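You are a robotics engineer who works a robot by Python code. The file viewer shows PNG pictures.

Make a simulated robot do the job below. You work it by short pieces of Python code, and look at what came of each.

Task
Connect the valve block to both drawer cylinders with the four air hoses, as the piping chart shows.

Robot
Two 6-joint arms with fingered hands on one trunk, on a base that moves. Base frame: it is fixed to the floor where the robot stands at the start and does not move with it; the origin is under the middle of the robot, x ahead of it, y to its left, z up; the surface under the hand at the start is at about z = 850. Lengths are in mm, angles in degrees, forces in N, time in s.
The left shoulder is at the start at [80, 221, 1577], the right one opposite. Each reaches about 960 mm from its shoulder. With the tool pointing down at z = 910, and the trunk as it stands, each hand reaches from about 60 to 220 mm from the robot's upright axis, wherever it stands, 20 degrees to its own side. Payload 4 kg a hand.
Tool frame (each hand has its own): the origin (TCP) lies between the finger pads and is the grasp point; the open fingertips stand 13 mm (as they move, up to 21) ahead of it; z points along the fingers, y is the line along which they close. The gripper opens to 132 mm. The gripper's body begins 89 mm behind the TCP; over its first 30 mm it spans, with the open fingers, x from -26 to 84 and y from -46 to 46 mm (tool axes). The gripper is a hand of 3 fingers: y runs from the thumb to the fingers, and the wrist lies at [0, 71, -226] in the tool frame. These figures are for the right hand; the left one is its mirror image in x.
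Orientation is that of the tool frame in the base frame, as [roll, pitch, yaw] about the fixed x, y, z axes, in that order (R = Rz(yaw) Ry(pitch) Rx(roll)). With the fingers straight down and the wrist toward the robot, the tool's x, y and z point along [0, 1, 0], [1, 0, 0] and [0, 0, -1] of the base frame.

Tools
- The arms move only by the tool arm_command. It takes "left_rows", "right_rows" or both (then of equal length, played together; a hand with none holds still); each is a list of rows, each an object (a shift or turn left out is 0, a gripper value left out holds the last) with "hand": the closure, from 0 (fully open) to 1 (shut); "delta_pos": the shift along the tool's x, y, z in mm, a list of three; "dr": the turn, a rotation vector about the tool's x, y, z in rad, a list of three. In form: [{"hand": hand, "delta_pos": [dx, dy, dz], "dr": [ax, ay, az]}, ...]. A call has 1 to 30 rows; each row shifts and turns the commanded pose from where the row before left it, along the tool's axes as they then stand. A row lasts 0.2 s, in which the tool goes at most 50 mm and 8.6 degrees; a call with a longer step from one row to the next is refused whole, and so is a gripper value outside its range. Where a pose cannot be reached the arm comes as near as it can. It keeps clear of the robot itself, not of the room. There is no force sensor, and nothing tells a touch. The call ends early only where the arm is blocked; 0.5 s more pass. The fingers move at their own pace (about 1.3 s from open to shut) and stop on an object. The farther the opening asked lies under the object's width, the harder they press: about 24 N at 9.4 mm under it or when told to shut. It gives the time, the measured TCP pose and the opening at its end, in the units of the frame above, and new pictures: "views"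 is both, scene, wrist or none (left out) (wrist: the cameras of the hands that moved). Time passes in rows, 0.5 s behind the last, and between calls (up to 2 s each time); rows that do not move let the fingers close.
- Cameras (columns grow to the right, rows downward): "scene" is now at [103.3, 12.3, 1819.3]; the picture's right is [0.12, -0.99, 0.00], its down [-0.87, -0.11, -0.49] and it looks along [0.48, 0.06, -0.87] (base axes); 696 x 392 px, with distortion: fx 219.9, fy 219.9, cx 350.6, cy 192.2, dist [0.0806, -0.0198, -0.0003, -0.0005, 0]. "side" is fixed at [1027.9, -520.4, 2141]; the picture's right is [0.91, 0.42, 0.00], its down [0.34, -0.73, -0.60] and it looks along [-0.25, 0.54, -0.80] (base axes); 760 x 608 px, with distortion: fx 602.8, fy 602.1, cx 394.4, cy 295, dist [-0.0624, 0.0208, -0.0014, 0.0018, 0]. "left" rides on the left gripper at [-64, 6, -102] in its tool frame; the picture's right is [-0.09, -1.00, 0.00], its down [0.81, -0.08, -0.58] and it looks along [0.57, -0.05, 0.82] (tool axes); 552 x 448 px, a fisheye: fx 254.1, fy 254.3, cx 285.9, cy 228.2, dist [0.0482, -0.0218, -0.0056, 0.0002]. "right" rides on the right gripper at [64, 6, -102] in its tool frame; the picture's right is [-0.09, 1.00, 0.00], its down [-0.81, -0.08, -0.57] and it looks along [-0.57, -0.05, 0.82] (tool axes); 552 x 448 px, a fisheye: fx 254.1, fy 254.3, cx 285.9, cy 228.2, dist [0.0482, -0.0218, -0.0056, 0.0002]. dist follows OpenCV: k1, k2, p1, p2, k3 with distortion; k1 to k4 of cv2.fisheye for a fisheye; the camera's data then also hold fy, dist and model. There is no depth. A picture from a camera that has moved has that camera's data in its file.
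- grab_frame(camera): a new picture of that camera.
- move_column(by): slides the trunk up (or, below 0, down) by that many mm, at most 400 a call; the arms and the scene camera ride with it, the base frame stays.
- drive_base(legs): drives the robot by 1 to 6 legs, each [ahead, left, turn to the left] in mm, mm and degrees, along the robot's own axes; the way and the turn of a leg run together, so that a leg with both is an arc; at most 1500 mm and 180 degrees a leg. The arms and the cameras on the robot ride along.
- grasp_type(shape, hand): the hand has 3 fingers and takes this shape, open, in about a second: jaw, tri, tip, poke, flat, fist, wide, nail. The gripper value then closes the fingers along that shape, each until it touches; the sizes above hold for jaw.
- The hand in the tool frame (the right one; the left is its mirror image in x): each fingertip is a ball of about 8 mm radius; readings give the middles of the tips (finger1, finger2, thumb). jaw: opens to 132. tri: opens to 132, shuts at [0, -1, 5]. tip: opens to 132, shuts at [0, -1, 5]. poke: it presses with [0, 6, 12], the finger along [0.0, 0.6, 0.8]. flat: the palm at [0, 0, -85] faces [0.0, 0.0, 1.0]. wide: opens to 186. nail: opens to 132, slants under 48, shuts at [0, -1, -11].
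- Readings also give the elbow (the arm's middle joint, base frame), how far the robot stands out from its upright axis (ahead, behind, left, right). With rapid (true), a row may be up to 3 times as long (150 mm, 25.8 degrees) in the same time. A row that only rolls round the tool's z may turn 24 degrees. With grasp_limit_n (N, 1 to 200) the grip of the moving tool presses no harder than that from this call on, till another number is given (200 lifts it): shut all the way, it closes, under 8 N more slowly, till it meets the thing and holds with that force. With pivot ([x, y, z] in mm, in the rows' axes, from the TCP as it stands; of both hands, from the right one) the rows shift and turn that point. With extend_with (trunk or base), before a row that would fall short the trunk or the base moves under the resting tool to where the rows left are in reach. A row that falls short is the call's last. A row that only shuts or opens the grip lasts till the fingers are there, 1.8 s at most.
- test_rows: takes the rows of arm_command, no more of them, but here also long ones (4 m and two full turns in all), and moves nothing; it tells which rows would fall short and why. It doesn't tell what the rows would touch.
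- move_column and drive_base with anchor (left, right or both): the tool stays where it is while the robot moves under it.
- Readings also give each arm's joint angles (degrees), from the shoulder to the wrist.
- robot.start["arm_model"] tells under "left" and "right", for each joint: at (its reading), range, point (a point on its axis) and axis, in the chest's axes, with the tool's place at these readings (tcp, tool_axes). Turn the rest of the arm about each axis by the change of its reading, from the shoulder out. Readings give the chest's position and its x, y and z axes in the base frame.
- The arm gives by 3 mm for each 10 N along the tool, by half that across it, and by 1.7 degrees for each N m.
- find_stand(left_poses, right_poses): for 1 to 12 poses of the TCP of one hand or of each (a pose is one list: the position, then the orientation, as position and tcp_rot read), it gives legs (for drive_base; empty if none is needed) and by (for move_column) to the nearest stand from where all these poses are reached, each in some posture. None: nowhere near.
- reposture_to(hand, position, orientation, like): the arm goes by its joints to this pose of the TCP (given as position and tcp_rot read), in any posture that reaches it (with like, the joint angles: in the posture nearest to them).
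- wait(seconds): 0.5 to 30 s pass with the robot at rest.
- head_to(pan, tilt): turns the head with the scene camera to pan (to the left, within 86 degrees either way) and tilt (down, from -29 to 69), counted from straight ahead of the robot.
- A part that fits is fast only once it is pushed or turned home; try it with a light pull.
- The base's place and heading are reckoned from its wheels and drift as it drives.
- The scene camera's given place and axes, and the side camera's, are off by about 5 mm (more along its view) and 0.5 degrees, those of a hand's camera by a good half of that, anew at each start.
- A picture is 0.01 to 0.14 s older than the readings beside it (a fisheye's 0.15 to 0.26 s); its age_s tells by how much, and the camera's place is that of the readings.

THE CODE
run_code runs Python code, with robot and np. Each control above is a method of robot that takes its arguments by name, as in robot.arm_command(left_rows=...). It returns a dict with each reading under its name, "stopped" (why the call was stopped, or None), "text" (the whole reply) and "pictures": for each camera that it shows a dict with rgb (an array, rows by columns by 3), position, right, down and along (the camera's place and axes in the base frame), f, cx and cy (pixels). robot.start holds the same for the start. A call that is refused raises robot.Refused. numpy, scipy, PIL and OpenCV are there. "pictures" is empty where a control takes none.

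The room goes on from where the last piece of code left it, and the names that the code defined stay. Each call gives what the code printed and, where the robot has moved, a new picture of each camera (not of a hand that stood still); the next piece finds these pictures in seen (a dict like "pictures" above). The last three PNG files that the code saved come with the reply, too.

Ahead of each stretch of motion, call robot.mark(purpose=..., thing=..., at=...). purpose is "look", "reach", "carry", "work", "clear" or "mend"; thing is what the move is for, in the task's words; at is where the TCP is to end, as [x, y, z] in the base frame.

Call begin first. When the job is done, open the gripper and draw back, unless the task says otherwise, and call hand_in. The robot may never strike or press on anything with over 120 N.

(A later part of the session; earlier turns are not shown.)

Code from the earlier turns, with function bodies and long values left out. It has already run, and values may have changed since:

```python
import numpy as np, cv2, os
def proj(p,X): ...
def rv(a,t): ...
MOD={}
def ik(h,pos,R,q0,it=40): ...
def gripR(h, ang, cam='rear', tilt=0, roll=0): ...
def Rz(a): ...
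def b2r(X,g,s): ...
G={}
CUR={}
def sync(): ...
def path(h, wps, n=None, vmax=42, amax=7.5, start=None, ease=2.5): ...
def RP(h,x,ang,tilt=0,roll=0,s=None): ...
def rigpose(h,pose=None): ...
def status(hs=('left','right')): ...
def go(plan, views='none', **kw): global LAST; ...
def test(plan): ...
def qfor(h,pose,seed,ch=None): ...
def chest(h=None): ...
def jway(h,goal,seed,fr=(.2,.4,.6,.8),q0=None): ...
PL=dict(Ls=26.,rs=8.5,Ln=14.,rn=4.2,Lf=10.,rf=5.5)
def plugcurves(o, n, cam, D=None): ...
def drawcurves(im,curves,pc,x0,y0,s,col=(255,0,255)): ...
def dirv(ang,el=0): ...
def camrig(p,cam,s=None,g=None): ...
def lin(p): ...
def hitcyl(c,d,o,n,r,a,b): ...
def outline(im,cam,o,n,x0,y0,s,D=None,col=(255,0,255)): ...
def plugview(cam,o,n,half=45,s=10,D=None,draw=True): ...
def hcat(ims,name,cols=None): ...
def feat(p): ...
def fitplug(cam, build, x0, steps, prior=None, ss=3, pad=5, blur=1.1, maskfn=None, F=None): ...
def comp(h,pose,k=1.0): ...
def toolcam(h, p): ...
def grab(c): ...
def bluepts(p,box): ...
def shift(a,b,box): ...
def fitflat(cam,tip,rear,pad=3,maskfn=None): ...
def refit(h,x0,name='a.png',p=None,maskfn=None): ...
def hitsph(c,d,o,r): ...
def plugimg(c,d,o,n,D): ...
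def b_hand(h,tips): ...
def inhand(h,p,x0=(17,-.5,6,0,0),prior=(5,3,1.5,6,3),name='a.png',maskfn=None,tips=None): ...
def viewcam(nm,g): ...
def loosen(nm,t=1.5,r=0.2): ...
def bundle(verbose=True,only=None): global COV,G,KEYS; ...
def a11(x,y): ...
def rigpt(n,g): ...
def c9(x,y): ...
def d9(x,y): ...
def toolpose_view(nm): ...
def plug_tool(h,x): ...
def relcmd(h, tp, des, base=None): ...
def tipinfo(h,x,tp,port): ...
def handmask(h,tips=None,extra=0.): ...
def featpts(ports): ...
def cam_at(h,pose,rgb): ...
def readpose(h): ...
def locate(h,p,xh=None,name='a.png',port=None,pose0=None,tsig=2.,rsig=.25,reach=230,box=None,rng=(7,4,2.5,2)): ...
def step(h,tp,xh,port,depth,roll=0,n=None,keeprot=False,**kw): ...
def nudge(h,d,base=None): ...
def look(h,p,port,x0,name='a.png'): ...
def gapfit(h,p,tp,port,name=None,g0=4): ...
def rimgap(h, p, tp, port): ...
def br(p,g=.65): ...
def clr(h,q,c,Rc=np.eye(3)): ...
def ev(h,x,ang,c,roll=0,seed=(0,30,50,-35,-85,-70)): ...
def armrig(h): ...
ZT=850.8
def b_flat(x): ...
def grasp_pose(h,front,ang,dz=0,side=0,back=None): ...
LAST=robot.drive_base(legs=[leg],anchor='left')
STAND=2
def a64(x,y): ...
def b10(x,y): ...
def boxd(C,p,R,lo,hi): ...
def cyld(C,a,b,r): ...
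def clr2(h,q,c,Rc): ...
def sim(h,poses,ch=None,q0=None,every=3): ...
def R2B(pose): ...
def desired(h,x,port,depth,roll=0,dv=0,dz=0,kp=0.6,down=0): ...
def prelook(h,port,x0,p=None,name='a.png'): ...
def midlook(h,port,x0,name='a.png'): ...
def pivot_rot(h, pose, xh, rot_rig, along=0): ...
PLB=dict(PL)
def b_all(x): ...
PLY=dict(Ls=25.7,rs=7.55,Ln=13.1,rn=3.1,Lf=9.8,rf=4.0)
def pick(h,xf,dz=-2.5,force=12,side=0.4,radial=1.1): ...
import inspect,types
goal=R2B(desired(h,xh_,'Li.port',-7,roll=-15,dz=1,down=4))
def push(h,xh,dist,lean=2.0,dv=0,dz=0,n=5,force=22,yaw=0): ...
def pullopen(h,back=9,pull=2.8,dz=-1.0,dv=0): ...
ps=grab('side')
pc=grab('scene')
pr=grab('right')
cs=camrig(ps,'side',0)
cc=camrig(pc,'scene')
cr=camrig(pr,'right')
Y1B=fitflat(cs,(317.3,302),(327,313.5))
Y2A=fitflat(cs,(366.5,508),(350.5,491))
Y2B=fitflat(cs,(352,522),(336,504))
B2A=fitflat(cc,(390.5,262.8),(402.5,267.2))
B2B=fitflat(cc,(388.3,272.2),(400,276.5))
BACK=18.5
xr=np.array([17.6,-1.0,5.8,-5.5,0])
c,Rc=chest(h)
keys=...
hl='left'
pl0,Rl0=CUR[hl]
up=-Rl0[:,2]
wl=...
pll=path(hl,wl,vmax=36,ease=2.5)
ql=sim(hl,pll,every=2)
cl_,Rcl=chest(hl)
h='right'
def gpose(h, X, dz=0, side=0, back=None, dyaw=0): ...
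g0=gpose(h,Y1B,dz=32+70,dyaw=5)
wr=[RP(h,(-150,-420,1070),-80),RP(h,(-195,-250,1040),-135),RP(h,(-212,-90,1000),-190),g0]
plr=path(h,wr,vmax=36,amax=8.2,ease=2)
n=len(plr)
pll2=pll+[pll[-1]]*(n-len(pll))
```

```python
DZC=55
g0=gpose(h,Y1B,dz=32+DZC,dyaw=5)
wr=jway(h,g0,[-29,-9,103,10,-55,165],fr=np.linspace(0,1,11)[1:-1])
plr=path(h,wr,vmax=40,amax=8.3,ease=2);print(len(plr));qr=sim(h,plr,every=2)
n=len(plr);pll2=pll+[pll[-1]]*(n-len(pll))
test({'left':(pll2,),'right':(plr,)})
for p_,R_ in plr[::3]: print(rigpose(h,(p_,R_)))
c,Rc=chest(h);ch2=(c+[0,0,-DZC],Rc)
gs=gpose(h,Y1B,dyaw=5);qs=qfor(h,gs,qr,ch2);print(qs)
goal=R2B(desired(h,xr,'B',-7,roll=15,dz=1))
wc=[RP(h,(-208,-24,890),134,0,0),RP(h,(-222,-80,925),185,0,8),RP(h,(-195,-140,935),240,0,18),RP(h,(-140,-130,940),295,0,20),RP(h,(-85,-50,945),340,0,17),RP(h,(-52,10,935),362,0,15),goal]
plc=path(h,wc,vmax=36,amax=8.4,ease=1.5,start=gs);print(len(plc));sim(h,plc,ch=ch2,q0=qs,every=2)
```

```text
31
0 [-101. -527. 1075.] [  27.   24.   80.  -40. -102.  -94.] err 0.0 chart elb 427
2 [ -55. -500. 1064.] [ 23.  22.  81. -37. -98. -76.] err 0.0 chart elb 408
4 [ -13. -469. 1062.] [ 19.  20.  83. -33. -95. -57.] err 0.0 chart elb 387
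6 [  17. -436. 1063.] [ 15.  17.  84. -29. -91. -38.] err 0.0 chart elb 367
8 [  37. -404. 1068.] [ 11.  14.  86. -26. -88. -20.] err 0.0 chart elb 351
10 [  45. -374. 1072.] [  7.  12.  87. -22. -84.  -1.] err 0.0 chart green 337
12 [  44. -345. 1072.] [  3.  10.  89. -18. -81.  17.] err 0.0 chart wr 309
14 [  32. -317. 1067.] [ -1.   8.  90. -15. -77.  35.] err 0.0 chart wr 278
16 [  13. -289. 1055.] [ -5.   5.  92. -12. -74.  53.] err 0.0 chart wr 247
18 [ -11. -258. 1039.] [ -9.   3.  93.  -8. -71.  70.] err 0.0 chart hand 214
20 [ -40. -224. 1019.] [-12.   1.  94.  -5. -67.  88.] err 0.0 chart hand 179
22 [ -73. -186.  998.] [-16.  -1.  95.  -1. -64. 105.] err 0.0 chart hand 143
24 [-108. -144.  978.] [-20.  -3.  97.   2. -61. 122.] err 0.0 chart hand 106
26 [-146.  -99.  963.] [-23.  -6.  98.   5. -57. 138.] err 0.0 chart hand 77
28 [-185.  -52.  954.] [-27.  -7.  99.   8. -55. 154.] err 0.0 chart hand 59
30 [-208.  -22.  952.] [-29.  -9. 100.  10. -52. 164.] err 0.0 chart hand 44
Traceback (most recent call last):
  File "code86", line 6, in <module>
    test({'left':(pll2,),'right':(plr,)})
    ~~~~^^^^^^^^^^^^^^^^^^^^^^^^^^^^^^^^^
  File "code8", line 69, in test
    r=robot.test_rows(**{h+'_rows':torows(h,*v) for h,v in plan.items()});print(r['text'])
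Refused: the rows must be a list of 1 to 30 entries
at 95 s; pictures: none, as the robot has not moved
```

```python
wr=[RP(h,(-135,-450,1040),-65,0,14),RP(h,(-165,-340,1010),-110,0,22),RP(h,(-195,-200,985),-160,0,12),RP(h,(-210,-80,965),-200,0,2),g0]
plr=path(h,wr,vmax=40,amax=8.3,ease=2);print(len(plr));qr=sim(h,plr,every=2)
n=len(plr);pll2=pll+[pll[-1]]*(n-len(pll))
test({'left':(pll2,),'right':(plr,)})
c,Rc=chest(h);ch2=(c+[0,0,-DZC],Rc)
gs=gpose(h,Y1B,dyaw=5);qs=qfor(h,gs,qr,ch2);print(qs)
goal=R2B(desired(h,xr,'B',-7,roll=15,dz=1))
wc=[RP(h,(-208,-24,890),134,0,0),RP(h,(-222,-80,925),185,0,8),RP(h,(-195,-140,935),240,0,18),RP(h,(-140,-130,940),295,0,20),RP(h,(-85,-50,945),340,0,17),RP(h,(-52,10,935),362,0,15),goal]
plc=path(h,wc,vmax=36,amax=8.4,ease=1.5,start=gs);print(len(plc));sim(h,plc,ch=ch2,q0=qs,every=2)
```

```text
27
0 [-112. -526. 1074.] [  28.   24.   80.  -40. -104.  -95.] err 0.0 chart elb 430
2 [-122. -494. 1058.] [  28.   21.   83.  -34. -111.  -81.] err 0.0 chart elb 426
4 [-133. -458. 1043.] [  28.   16.   88.  -26. -115.  -65.] err 11.4 chart elb 422
5 [-138. -440. 1037.] [  27.   13.   90.  -22. -115.  -56.] err 24.2 chart elb 417
6 [-143. -421. 1031.] [  25.   11.   93.  -18. -115.  -45.] err 34.9 chart elb 410
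7 [-149. -402. 1025.] [  24.    8.   96.  -14. -115.  -34.] err 42.0 chart elb 404
8 [-154. -383. 1020.] [  22.    5.   99.   -9. -115.  -22.] err 44.5 chart cam 385
9 [-159. -363. 1015.] [  20.    2.  101.   -4. -115.  -10.] err 41.4 chart cam 359
10 [-164. -343. 1011.] [  17.   -0.  103.    0. -115.    2.] err 32.5 chart cam 333
11 [-169. -322. 1006.] [  14.   -1.  103.    5. -115.   14.] err 31.9 chart cam 310
12 [-174. -301. 1002.] [  12.   -2.  103.   10. -115.   26.] err 28.1 chart cam 289
13 [-179. -279.  998.] [   9.   -2.  103.   15. -115.   38.] err 19.0 chart cam 270
14 [-184. -256.  994.] [   6.   -3.  103.   19. -115.   50.] err 5.4 chart cam 253
16 [-193. -211.  987.] [   1.   -4.  103.   26. -109.   72.] err 0.0 chart hand 211
18 [-201. -163.  979.] [ -4.  -6. 103.  31. -98.  90.] err 0.0 chart hand 169
20 [-208. -114.  971.] [-11.  -8. 103.  33. -84. 108.] err 0.0 chart hand 133
22 [-210.  -73.  964.] [-17.  -9. 103.  30. -70. 125.] err 0.0 chart hand 89
24 [-210.  -39.  956.] [-25.  -9. 102.  19. -57. 148.] err 0.0 chart hand 57
26 [-208.  -22.  952.] [-29.  -9. 100.  10. -52. 164.] err 0.0 chart hand 44
right hand would fall short: row 5, 6, 7, 8, 9, 10, 11, 12, 13, 14, 15, 16, 17, 18, 19, 20, 21, 22, 23, 24, 25, 26 (row 5: joint 5 at its end (1 is at the shoulder); short by 11.0 mm and 4.0 degrees; another posture of the arm reaches the last pose; with extend_with the robot looks for a place from which the rows are in reach)
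left fingertips at the last pose, as now bent (base frame): [[440.0, 685.0, 1211.0], [462.0, 693.0, 1215.0], [438.0, 730.0, 1206.0]]
right fingertips at the last pose, as now bent (base frame): [[469.0, 201.0, 947.0], [447.0, 210.0, 947.0], [477.0, 251.0, 948.0]]
[-28.88  -8.33  94.22  10.65 -47.14 163.15]
31
0 [-208.  -23.  880.] [-28.  -9.  97.  12. -50. 161.] err 0.0 chart hand 44
2 [-210.  -34.  906.] [-25.  -8. 101.  21. -62. 142.] err 0.0 chart hand 48
4 [-216.  -54.  917.] [-21.  -8. 103.  28. -74. 125.] err 0.0 chart hand 68
6 [-221.  -75.  924.] [-19.  -7. 104.  31. -86. 109.] err 0.0 chart hand 85
8 [-221.  -92.  928.] [-17.  -6. 104.  30. -96.  95.] err 0.0 chart hand 98
10 [-215. -114.  931.] [ -16.   -5.  104.   27. -104.   79.] err 0.0 chart cam 121
12 [-204. -132.  933.] [ -14.   -5.  104.   22. -111.   62.] err 0.0 chart cam 124
14 [-192. -141.  935.] [ -14.   -3.  103.   15. -115.   44.] err 5.0 chart cam 127
15 [-184. -143.  936.] [ -13.   -3.  102.   12. -115.   35.] err 15.2 chart cam 129
16 [-176. -143.  937.] [ -13.   -2.  101.    9. -115.   25.] err 22.7 chart cam 131
17 [-167. -142.  938.] [ -13.   -0.  100.    6. -115.   16.] err 27.4 chart cam 134
18 [-158. -139.  938.] [ -12.    1.   99.    2. -115.    7.] err 29.1 chart cam 135
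19 [-150. -136.  939.] [ -13.    2.   98.   -1. -115.   -2.] err 27.8 chart cam 135
20 [-142. -131.  940.] [ -13.    3.   97.   -4. -115.  -11.] err 23.9 chart cam 136
21 [-134. -125.  941.] [ -13.    5.   95.   -7. -115.  -20.] err 20.6 chart cam 136
22 [-126. -114.  942.] [ -15.    7.   92.  -10. -115.  -28.] err 16.0 chart cam 133
23 [-116.  -99.  943.] [ -16.    9.   90.  -13. -115.  -35.] err 9.1 chart cam 128
24 [-105.  -83.  944.] [ -18.   12.   86.  -15. -115.  -42.] err 0.1 chart cam 121
26 [-83. -46. 945.] [ -21.   18.   78.  -19. -110.  -55.] err 0.0 chart cam 106
28 [-58.   1. 939.] [ -26.   26.   65.  -22. -102.  -65.] err 0.0 chart wr 72
30 [-38.  18. 908.] [-27.  31.  52. -24. -91. -67.] err 0.0 chart wr 55
at 95 s; pictures: scene, side
```

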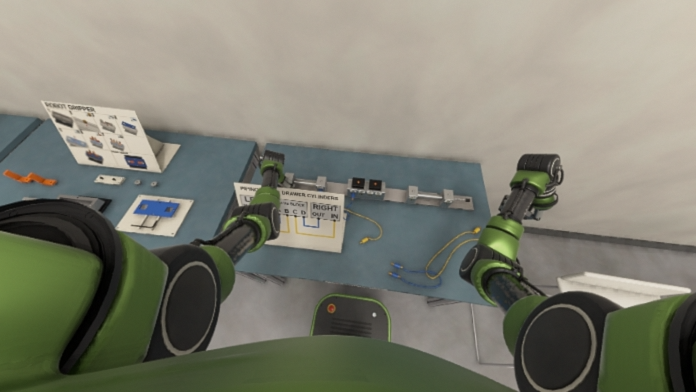

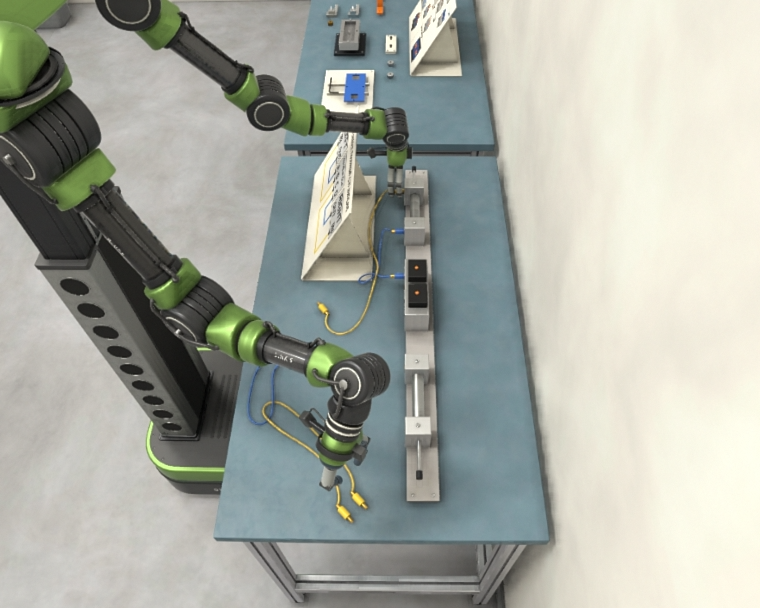

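```python
def RL(h,x,ang,lean=0,roll=0):
    # as RP, with the fingers leaning toward the wall by lean
    p,R=RP(h,x,ang,0,roll);Q=Rz(G[f'a{STAND}']);return p,Q@rv([0,1,0],np.radians(-lean))@Q.T@R
wr=[RL(h,(-110,-455,1040),-62,26),RL(h,(-120,-345,1012),-110,38),RL(h,(-160,-205,985),-160,24),RL(h,(-200,-80,965),-203,6),g0]
plr=path(h,wr,vmax=40,amax=8.3,ease=2);print(len(plr));qr=sim(h,plr,every=2)
n=len(plr);pll2=pll+[pll[-1]]*(n-len(pll))
test({'left':(pll2,),'right':(plr,)})
wc=[RP(h,(-208,-24,890),134,0,0),RL(h,(-218,-80,922),185,10),RL(h,(-190,-140,932),240,30),RL(h,(-135,-130,938),295,28,4),RL(h,(-85,-55,942),340,10,13),RP(h,(-58,5,935),360,0,15),goal]
plc=path(h,wc,vmax=36,amax=8.4,ease=1.5,start=gs);print(len(plc));sim(h,plc,ch=ch2,q0=qs,every=2)
```

```text
28
0 [-110. -527. 1074.] [  28.   23.   81.  -40. -103.  -95.] err 0.0 chart elb 430
2 [-109. -500. 1059.] [  28.   18.   86.  -33. -105.  -80.] err 0.0 chart elb 426
4 [-110. -468. 1045.] [  27.   12.   93.  -25. -106.  -63.] err 0.0 chart elb 419
6 [-111. -435. 1034.] [  26.    8.   96.  -15. -108.  -47.] err 0.0 chart elb 413
8 [-113. -400. 1024.] [  26.    5.   98.   -4. -109.  -30.] err 0.0 chart cam 397
10 [-117. -362. 1016.] [  24.    0.  101.    7. -107.  -13.] err 0.0 chart cam 360
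12 [-125. -322. 1007.] [  21.   -3.  103.   16. -106.    6.] err 0.0 chart cam 323
14 [-137. -278.  998.] [  16.   -5.  104.   25. -104.   26.] err 0.0 chart cam 290
16 [-151. -233.  990.] [ 12.  -8. 105.  33. -98.  45.] err 0.0 chart hand 249
18 [-165. -188.  982.] [  5. -11. 105.  38. -89.  64.] err 0.0 chart hand 205
20 [-181. -143.  975.] [ -3. -12. 106.  38. -78.  86.] err 0.0 chart hand 164
22 [-195.  -99.  968.] [-12. -12. 105.  35. -68. 108.] err 0.0 chart hand 116
24 [-204.  -60.  961.] [-20. -12. 104.  26. -58. 133.] err 0.0 chart hand 77
26 [-208.  -28.  953.] [-28. -10. 101.  13. -53. 159.] err 0.0 chart hand 49
27 [-208.  -22.  952.] [-29.  -9. 100.  10. -52. 164.] err 0.0 chart hand 44
every row is in reach
left fingertips at the last pose, as now bent (base frame): [[440.0, 685.0, 1211.0], [462.0, 693.0, 1215.0], [438.0, 730.0, 1206.0]]
right fingertips at the last pose, as now bent (base frame): [[468.0, 201.0, 947.0], [446.0, 210.0, 947.0], [477.0, 250.0, 948.0]]
31
0 [-208.  -23.  880.] [-28.  -9.  97.  12. -50. 161.] err 0.0 chart hand 44
2 [-210.  -34.  905.] [-25. -10. 102.  22. -58. 140.] err 0.0 chart hand 50
4 [-214.  -55.  915.] [-20. -12. 105.  31. -67. 118.] err 0.0 chart hand 72
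6 [-218.  -76.  921.] [-15. -12. 107.  37. -77.  99.] err 0.0 chart hand 98
8 [-216.  -94.  925.] [-13. -13. 108.  35. -86.  83.] err 0.0 chart hand 110
10 [-210. -114.  928.] [-12. -13. 109.  31. -93.  67.] err 0.0 chart hand 130
12 [-199. -132.  930.] [-10. -13. 110.  25. -97.  50.] err 0.0 chart cam 142
14 [-187. -141.  933.] [ -10.  -12.  109.   17. -101.   34.] err 0.0 chart cam 144
16 [-170. -143.  935.] [ -12.   -9.  107.    8. -105.   21.] err 0.0 chart cam 141
18 [-152. -139.  936.] [ -15.   -5.  104.   -2. -108.    8.] err 0.0 chart cam 135
20 [-136. -131.  938.] [ -19.   -3.  101.  -12. -108.   -5.] err 0.0 chart cam 128
22 [-120. -113.  940.] [ -19.    1.   97.  -17. -109.  -21.] err 0.0 chart cam 126
24 [-101.  -85.  941.] [ -21.    7.   91.  -21. -108.  -37.] err 0.0 chart wr 113
26 [-83. -50. 942.] [ -24.   14.   83.  -24. -106.  -51.] err 0.0 chart wr 89
28 [-62.  -4. 937.] [ -26.   24.   68.  -23. -102.  -63.] err 0.0 chart hand 70
30 [-38.  18. 908.] [-27.  31.  52. -24. -91. -67.] err 0.0 chart wr 55
at 95 s; pictures: scene, side
```

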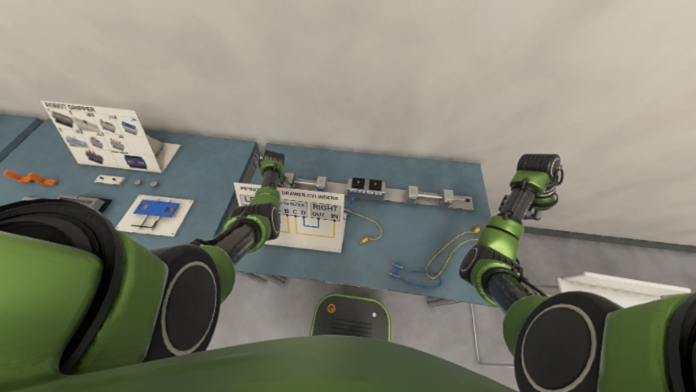

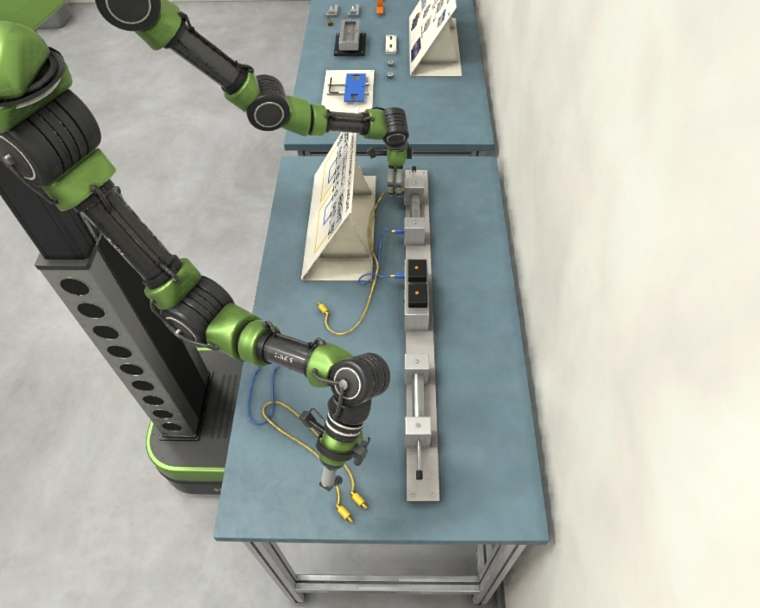

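```python
robot.mark(purpose='reach',thing='free plug of the yellow air hose (for port B); the left hand draws back from LEFT IN',at=[float(x) for x in g0[0]-[0,0,DZC]])
go({'left':(pll2,),'right':(plr,[0.81]*len(plr))},grasp_limit_n=12)
if not LAST['stopped']:
    LAST=robot.move_column(by=-DZC);print(LAST['stopped']);sync();status()
    xf=refit('right',Y1B,p=grab('right'))
```

```text
t 101.8 stopped None base [76.2, 66.8, 24.9] chest [81.8, 70.5, 1585.9]
left rig [ -26.11  422.31 1214.6 ] -5.04 [ 10.56 -11.41] err [-1.99  1.62 -0.4 ] [-0.26, -0.08, -0.21] w 26.3 [[-11.7, 21.1, 5.0], [12.6, 21.5, 5.0], [-0.1, -23.3, 3.8]] [20.9, 27.3, 0.0, 99.9, -22.0, -102.3, -122.3]
right rig [-209.58  -23.47  951.5 ] 131.46 [ 0.2  -0.22] err [-0.68 -1.41 -0.3 ] [-0.12, -0.28, 0.27] w 26.0 [[12.4, 21.5, 5.2], [-12.0, 21.1, 5.8], [0.6, -22.3, 3.4]] [-28.5, -9.2, 0.0, 100.4, 10.1, -52.1, 163.6]
None
t 103.1 stopped None base [76.2, 66.8, 24.9] chest [81.8, 71.5, 1532.6]
left rig [ -26.5   421.72 1160.8 ] -5.04 [ 10.65 -11.42] err [0. 0. 0.] [0.0, 0.0, 0.0] w 26.3 [[-11.7, 21.1, 5.0], [12.6, 21.5, 5.0], [-0.1, -23.3, 3.8]] [20.9, 27.0, 0.0, 99.8, -22.0, -102.0, -122.2]
right rig [-210.23  -22.28  898.4 ] 131.46 [ 0.2  -0.22] err [0. 0. 0.] [0.0, 0.0, 0.0] w 26.0 [[12.4, 21.5, 5.2], [-12.0, 21.1, 5.8], [0.6, -22.3, 3.4]] [-28.6, -9.2, 0.0, 100.0, 10.1, -51.8, 163.6]
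flat [-220.92   -9.92  126.99] [0.05 0.06 0.13]
at 103 s; pictures: scene, right, left, side, a.png
```

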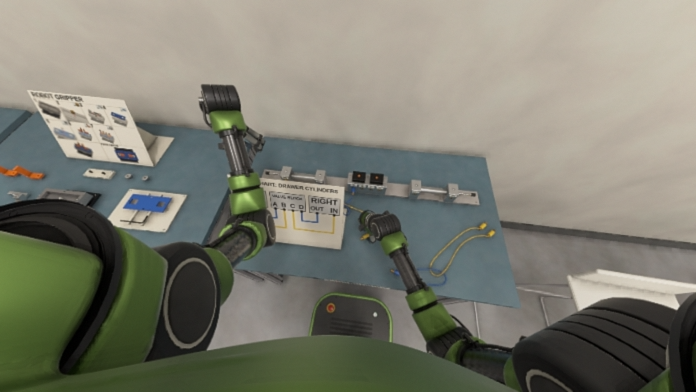

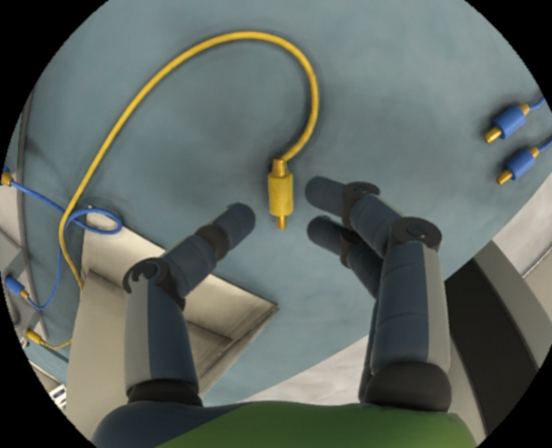

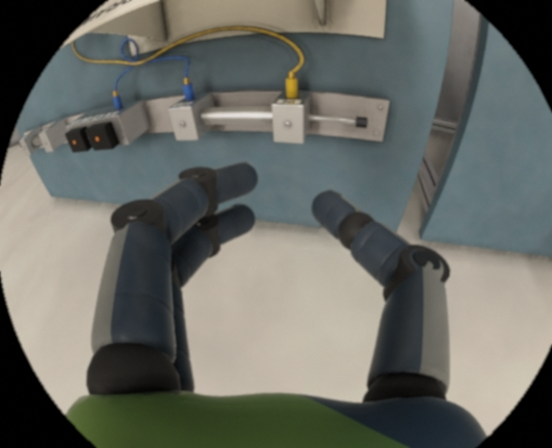

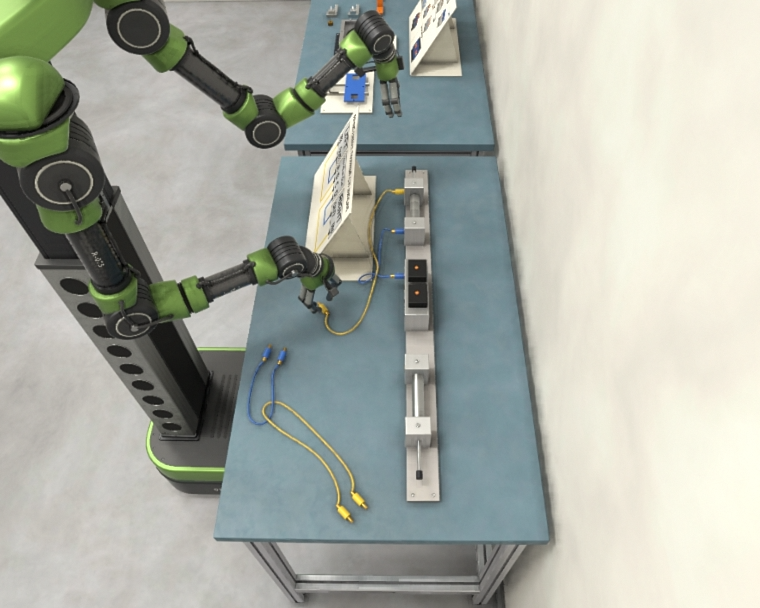

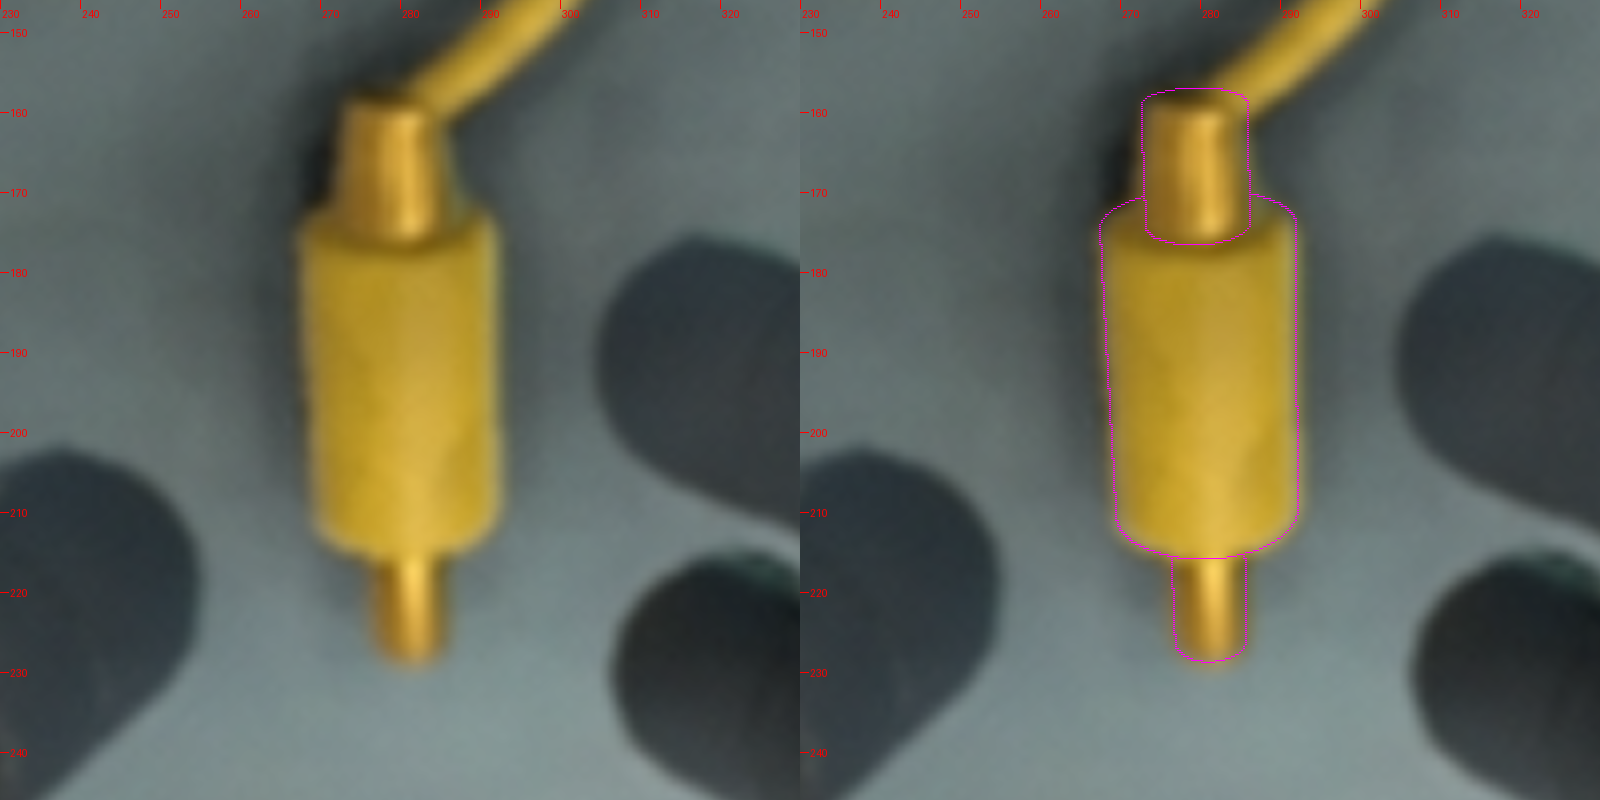

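```python
def descend(h,xf,dz=3.5,dyaw=4.5,side=0.4,hand=None):
    gp=gpose(h,xf,dz=dz,side=side,dyaw=dyaw if h=='right' else -dyaw)
    g2=comp(h,gp,0.9);pl=path(h,[g2],vmax=14,ease=1.5)
    pl=[(np.r_[g2[0][:2]+(p[:2]-g2[0][:2])*(0.5 if i==0 else 0.0),p[2]],R) for i,(p,R) in enumerate(pl)]
    print('aim',b2r(gp[0],G,STAND));go({h:(pl,)})
    return between(h)
def between(h):
    z0=readpose(h)[0][2]-(ZT+7.5)
    return inhand(h,grab(h),x0=(18,-.5,z0,-4.5,0),prior=(5,3,1.0,6,.5))
robot.mark(purpose='reach',thing='free plug of the yellow air hose (for port B)',at=[float(x) for x in gpose(h,xf)[0]])
BACK=18.0
xb=descend(h,xf);print('z0',readpose(h)[0][2]-(ZT+7.5))
```

```text
aim [-210.39  -24.56  868.3 ]
t 104.6 stopped None base [76.2, 66.8, 24.9] chest [81.9, 71.6, 1532.6]
right rig [-211.4   -25.71  866.4 ] 131.36 [-0.41  0.17] err [-0.42 -1.47 -1.9 ] [-0.02, 0.45, -0.13] w 26.0 [[12.4, 21.5, 5.2], [-12.0, 21.1, 5.8], [0.6, -22.3, 3.4]] [-27.9, -8.6, 0.0, 94.3, 12.1, -47.3, 161.5]
in hand [ 19.72  -5.2   10.37  -4.22  -0.19  21.5   21.1  -22.3 ] [0.16 0.05 0.23 0.14 0.37 1.   1.   1.  ]
z0 8.100000000000023
at 105 s; pictures: scene, right, side, a.png
```

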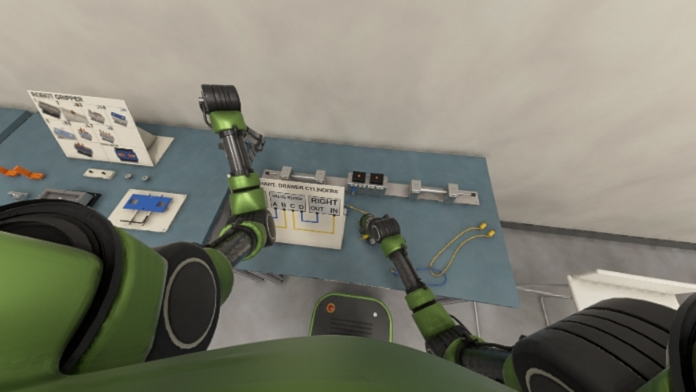

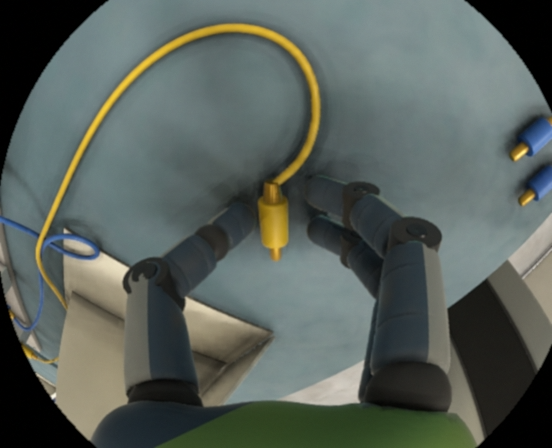

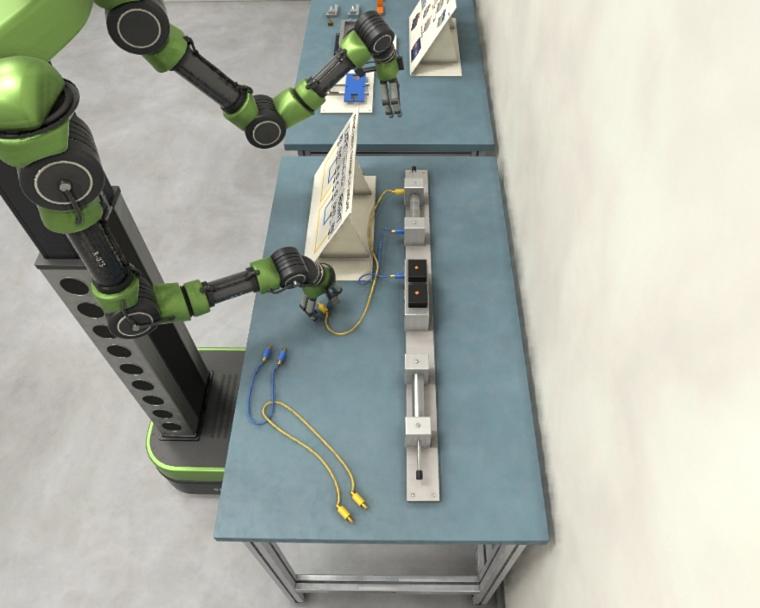

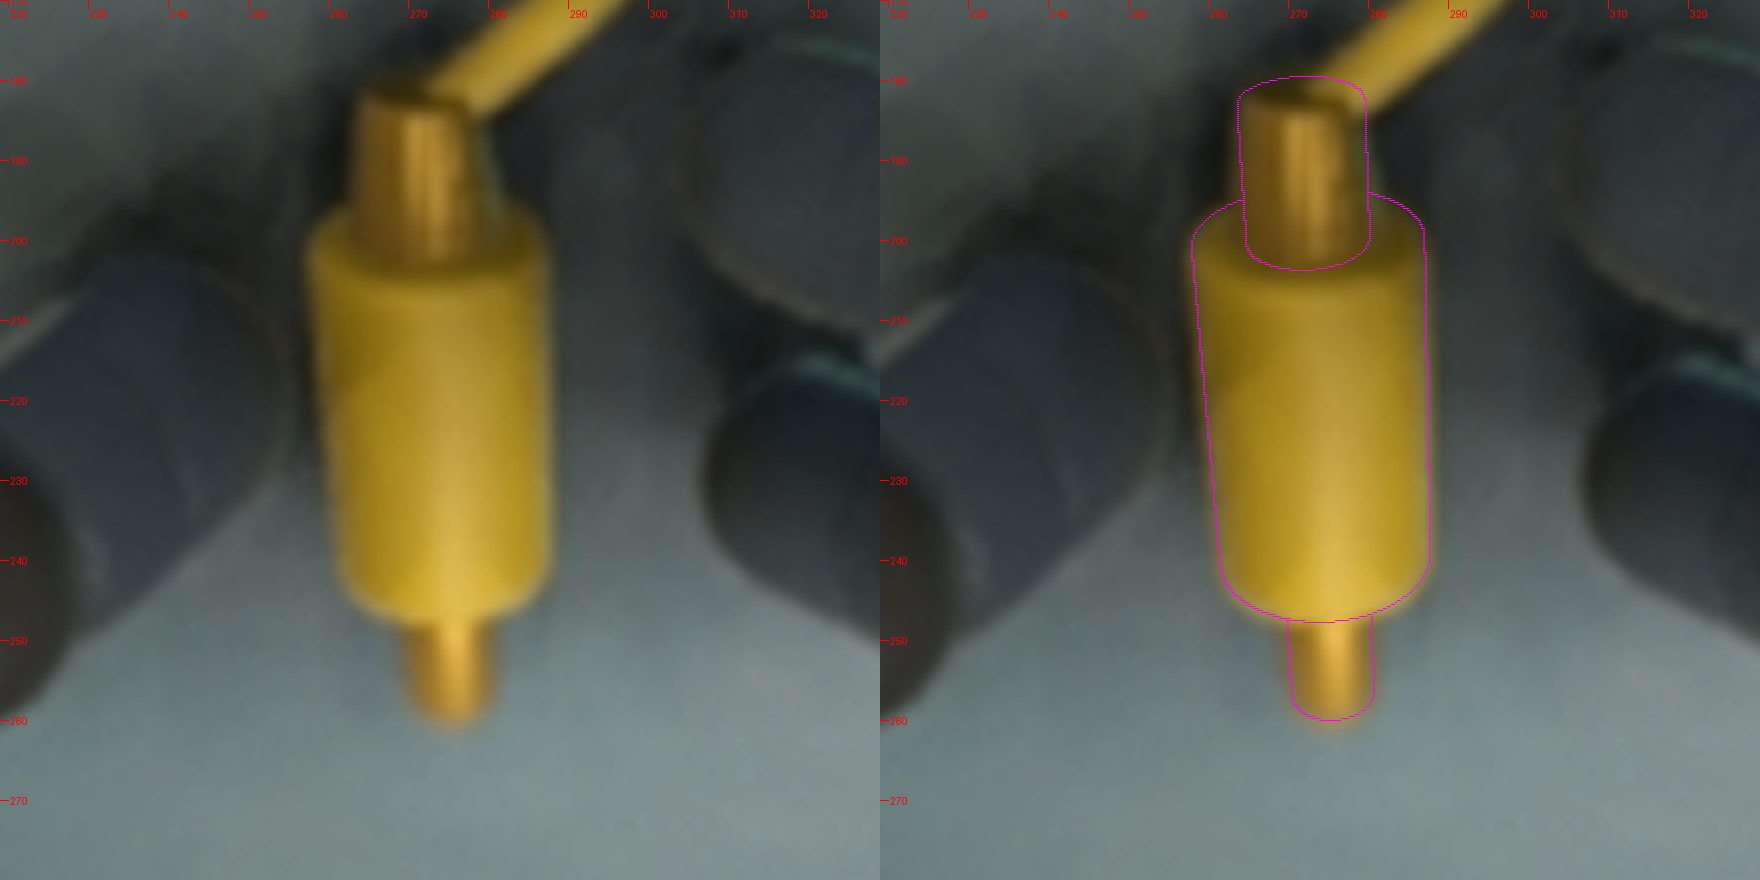

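```python
def closeon(h,xb,along=17.7,press=1.0,force=12,ky=1.0):
    sg=1 if h=='left' else -1;p,R=CUR[h]
    d=R@np.array([sg*(xb[0]-along),ky*(xb[1]+1.2),0]);d[2]=0;dz=np.array([0,0,-(xb[2]-5.8+press)])
    a=(p+d+0.25*dz,R);b=(p+d+dz,R)
    go({h:([a,b,b,b],[None,None,None,1.0])},grasp_limit_n=force)
    return inhand(h,grab(h),x0=(17.7,-1,6,-5,0))
xh=closeon(h,xb,along=18.0,press=0.7)
print(proj(toolcam(h,seen[h]),plug_tool(h,xr)[0]+[0,0,-7.5]),proj(toolcam(h,seen[h]),plug_tool(h,xh)[0]+[0,0,-7.5]))
```

```text
t 106.1 stopped None base [76.2, 66.8, 24.9] chest [80.9, 71.8, 1533.6]
right rig [-207.76  -20.79  863.6 ] 131.36 [-0.21  0.08] err [0.77 0.17 0.57] [-0.01, 0.22, -0.13] w 12.5 [[12.0, 14.8, 4.9], [-12.8, 13.0, 4.7], [0.3, -14.6, 4.5]] [-28.3, -7.8, 0.0, 93.1, 11.8, -46.7, 162.0]
in hand [ 17.83   0.85   7.27  -4.08   1.32  16.45  16.89 -14.6 ] [0.21 0.05 0.25 0.14 0.55 0.13 0.33 1.  ]
[281.08 249.43] [284.6  247.76]
at 106 s; pictures: scene, right, side, a.png
```

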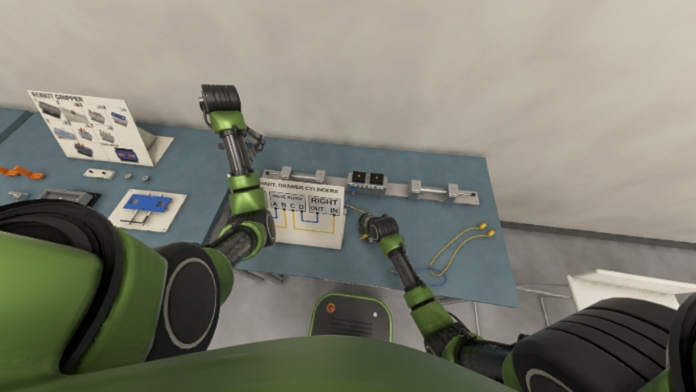

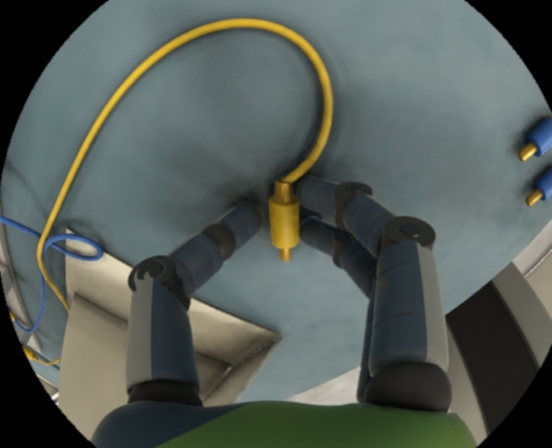

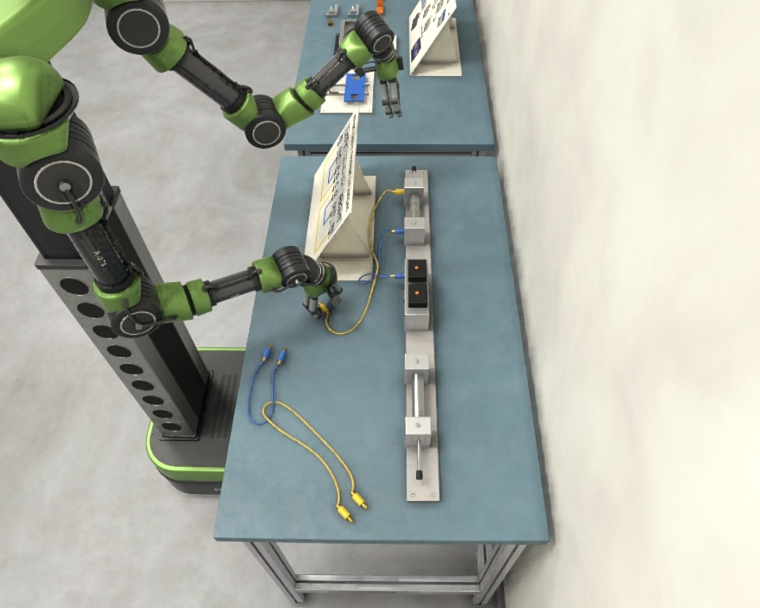

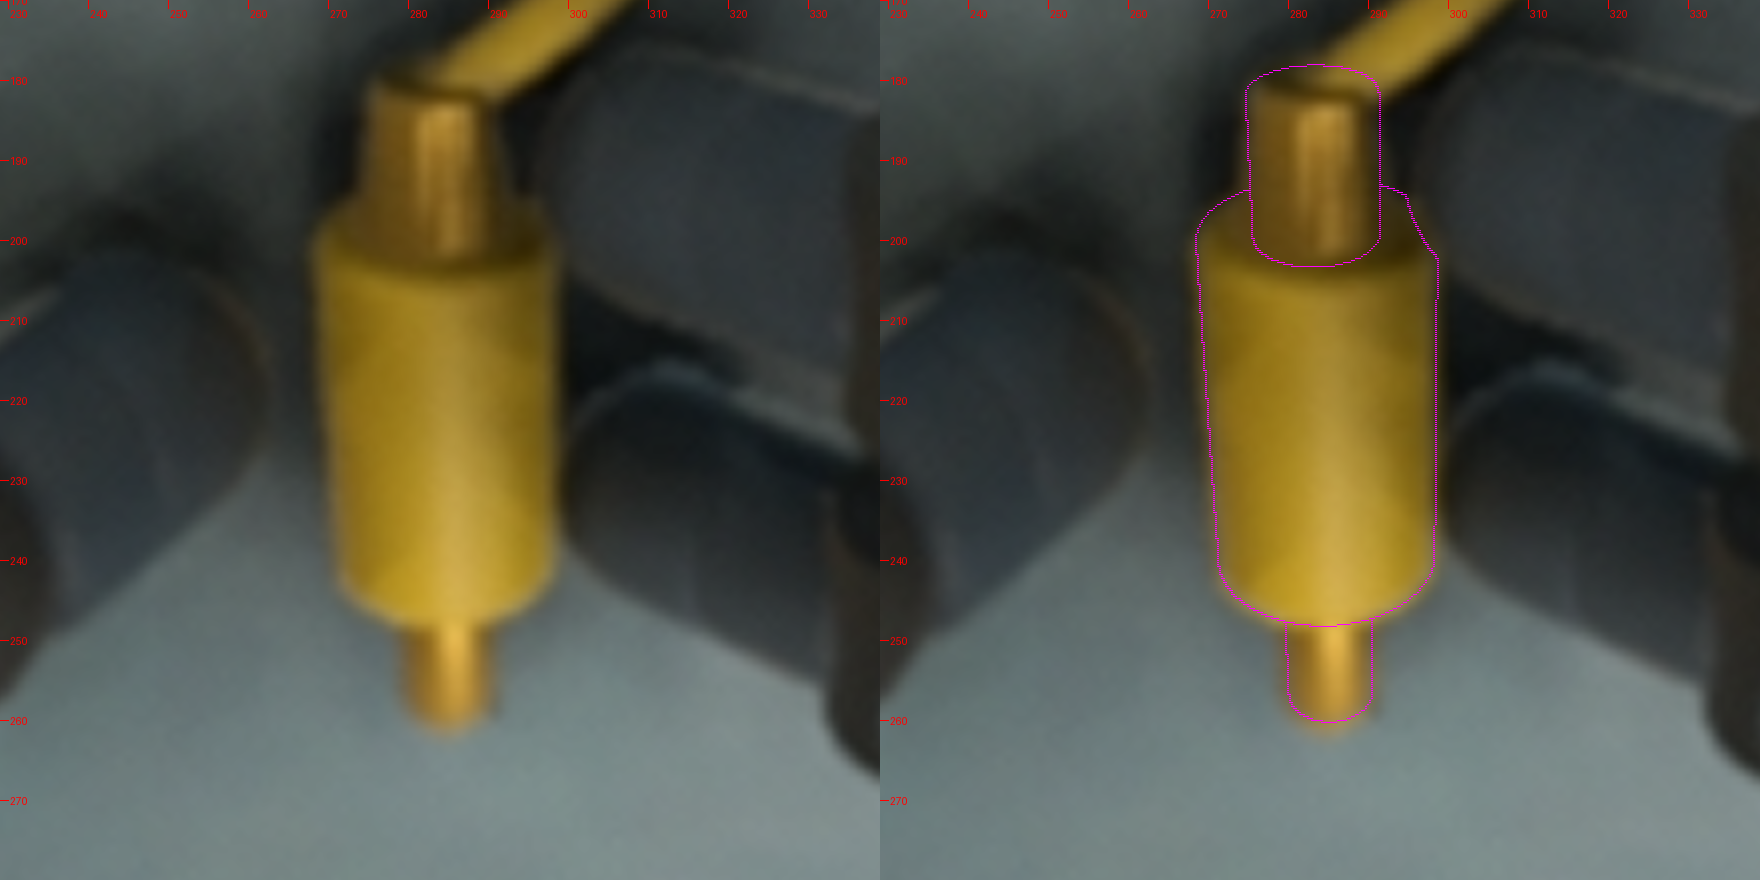

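```python
r=robot.grab_frame(camera='right');print(r['text'][:900])
xh=inhand(h,r['pictures']['right'],x0=(17.7,-1,6,-5,0),tips=[[12,12,5],[-12,12,5],[0,-13,4.5]])
```

```text
taken
in hand [ 17.62   0.9    7.1   -4.12   1.79  15.64  16.76 -13.3 ] [0.22 0.05 0.26 0.14 0.53 0.14 0.33 1.  ]
at 106 s; pictures: a.png
```

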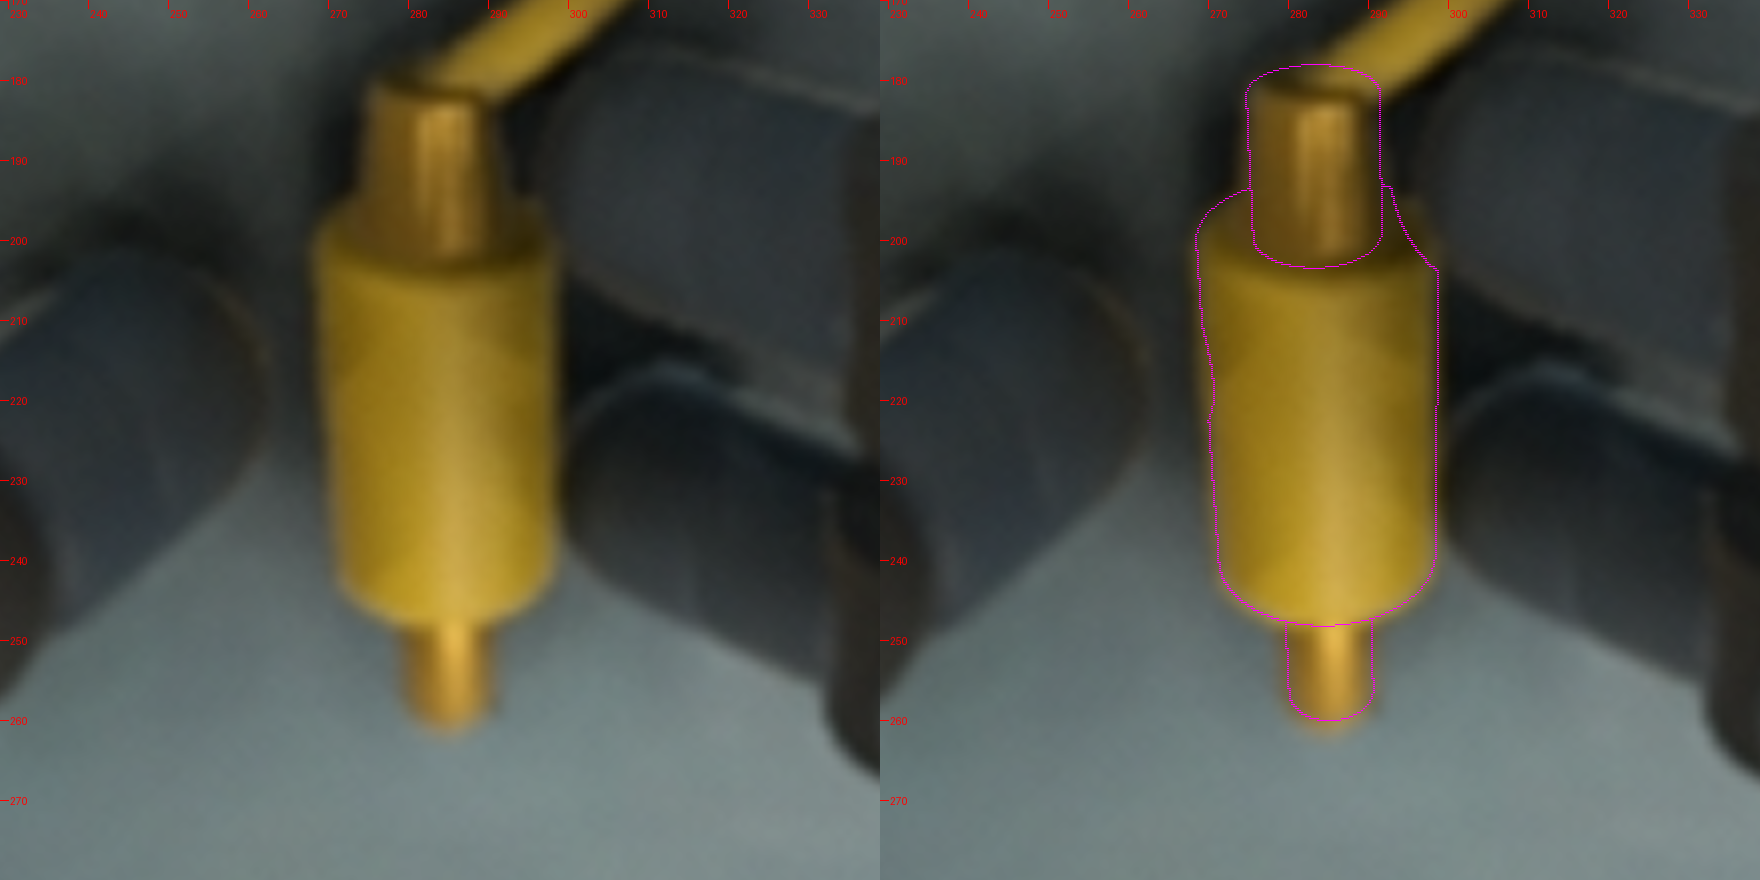

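```python
robot.mark(purpose='carry',thing='yellow air hose plug to port B',at=[float(x) for x in goal[0]])
def liftoff(h,top=22,first=1.2):
    a=nudge(h,(0,0,first));zs=[first+1.0,first+4,first+11,top]
    go({h:([a,a]+[nudge(h,(0,0,z)) for z in zs],[1.0]*6)},grasp_limit_n=12)
    return inhand(h,grab(h),x0=(17.7,-1,6,-5,0))
xh=liftoff(h)
```

```text
t 107.9 stopped None base [76.2, 66.8, 24.9] chest [81.2, 71.7, 1533.2]
right rig [-208.93  -22.34  882.1 ] 131.36 [-0.42  0.03] err [ 0.37 -1.73 -2.93] [-0.16, 0.39, -0.13] w 11.1 [[11.5, 12.4, 5.0], [-12.0, 11.7, 4.4], [-0.4, -12.9, 2.9]] [-28.3, -8.3, 0.0, 96.7, 11.3, -49.7, 162.8]
in hand [ 16.87  -1.72   5.72  -7.6    2.42  11.62  13.22 -12.96] [0.11 0.04 0.16 0.13 0.33 0.12 0.16 0.11]
at 108 s; pictures: scene, right, side, a.png
```

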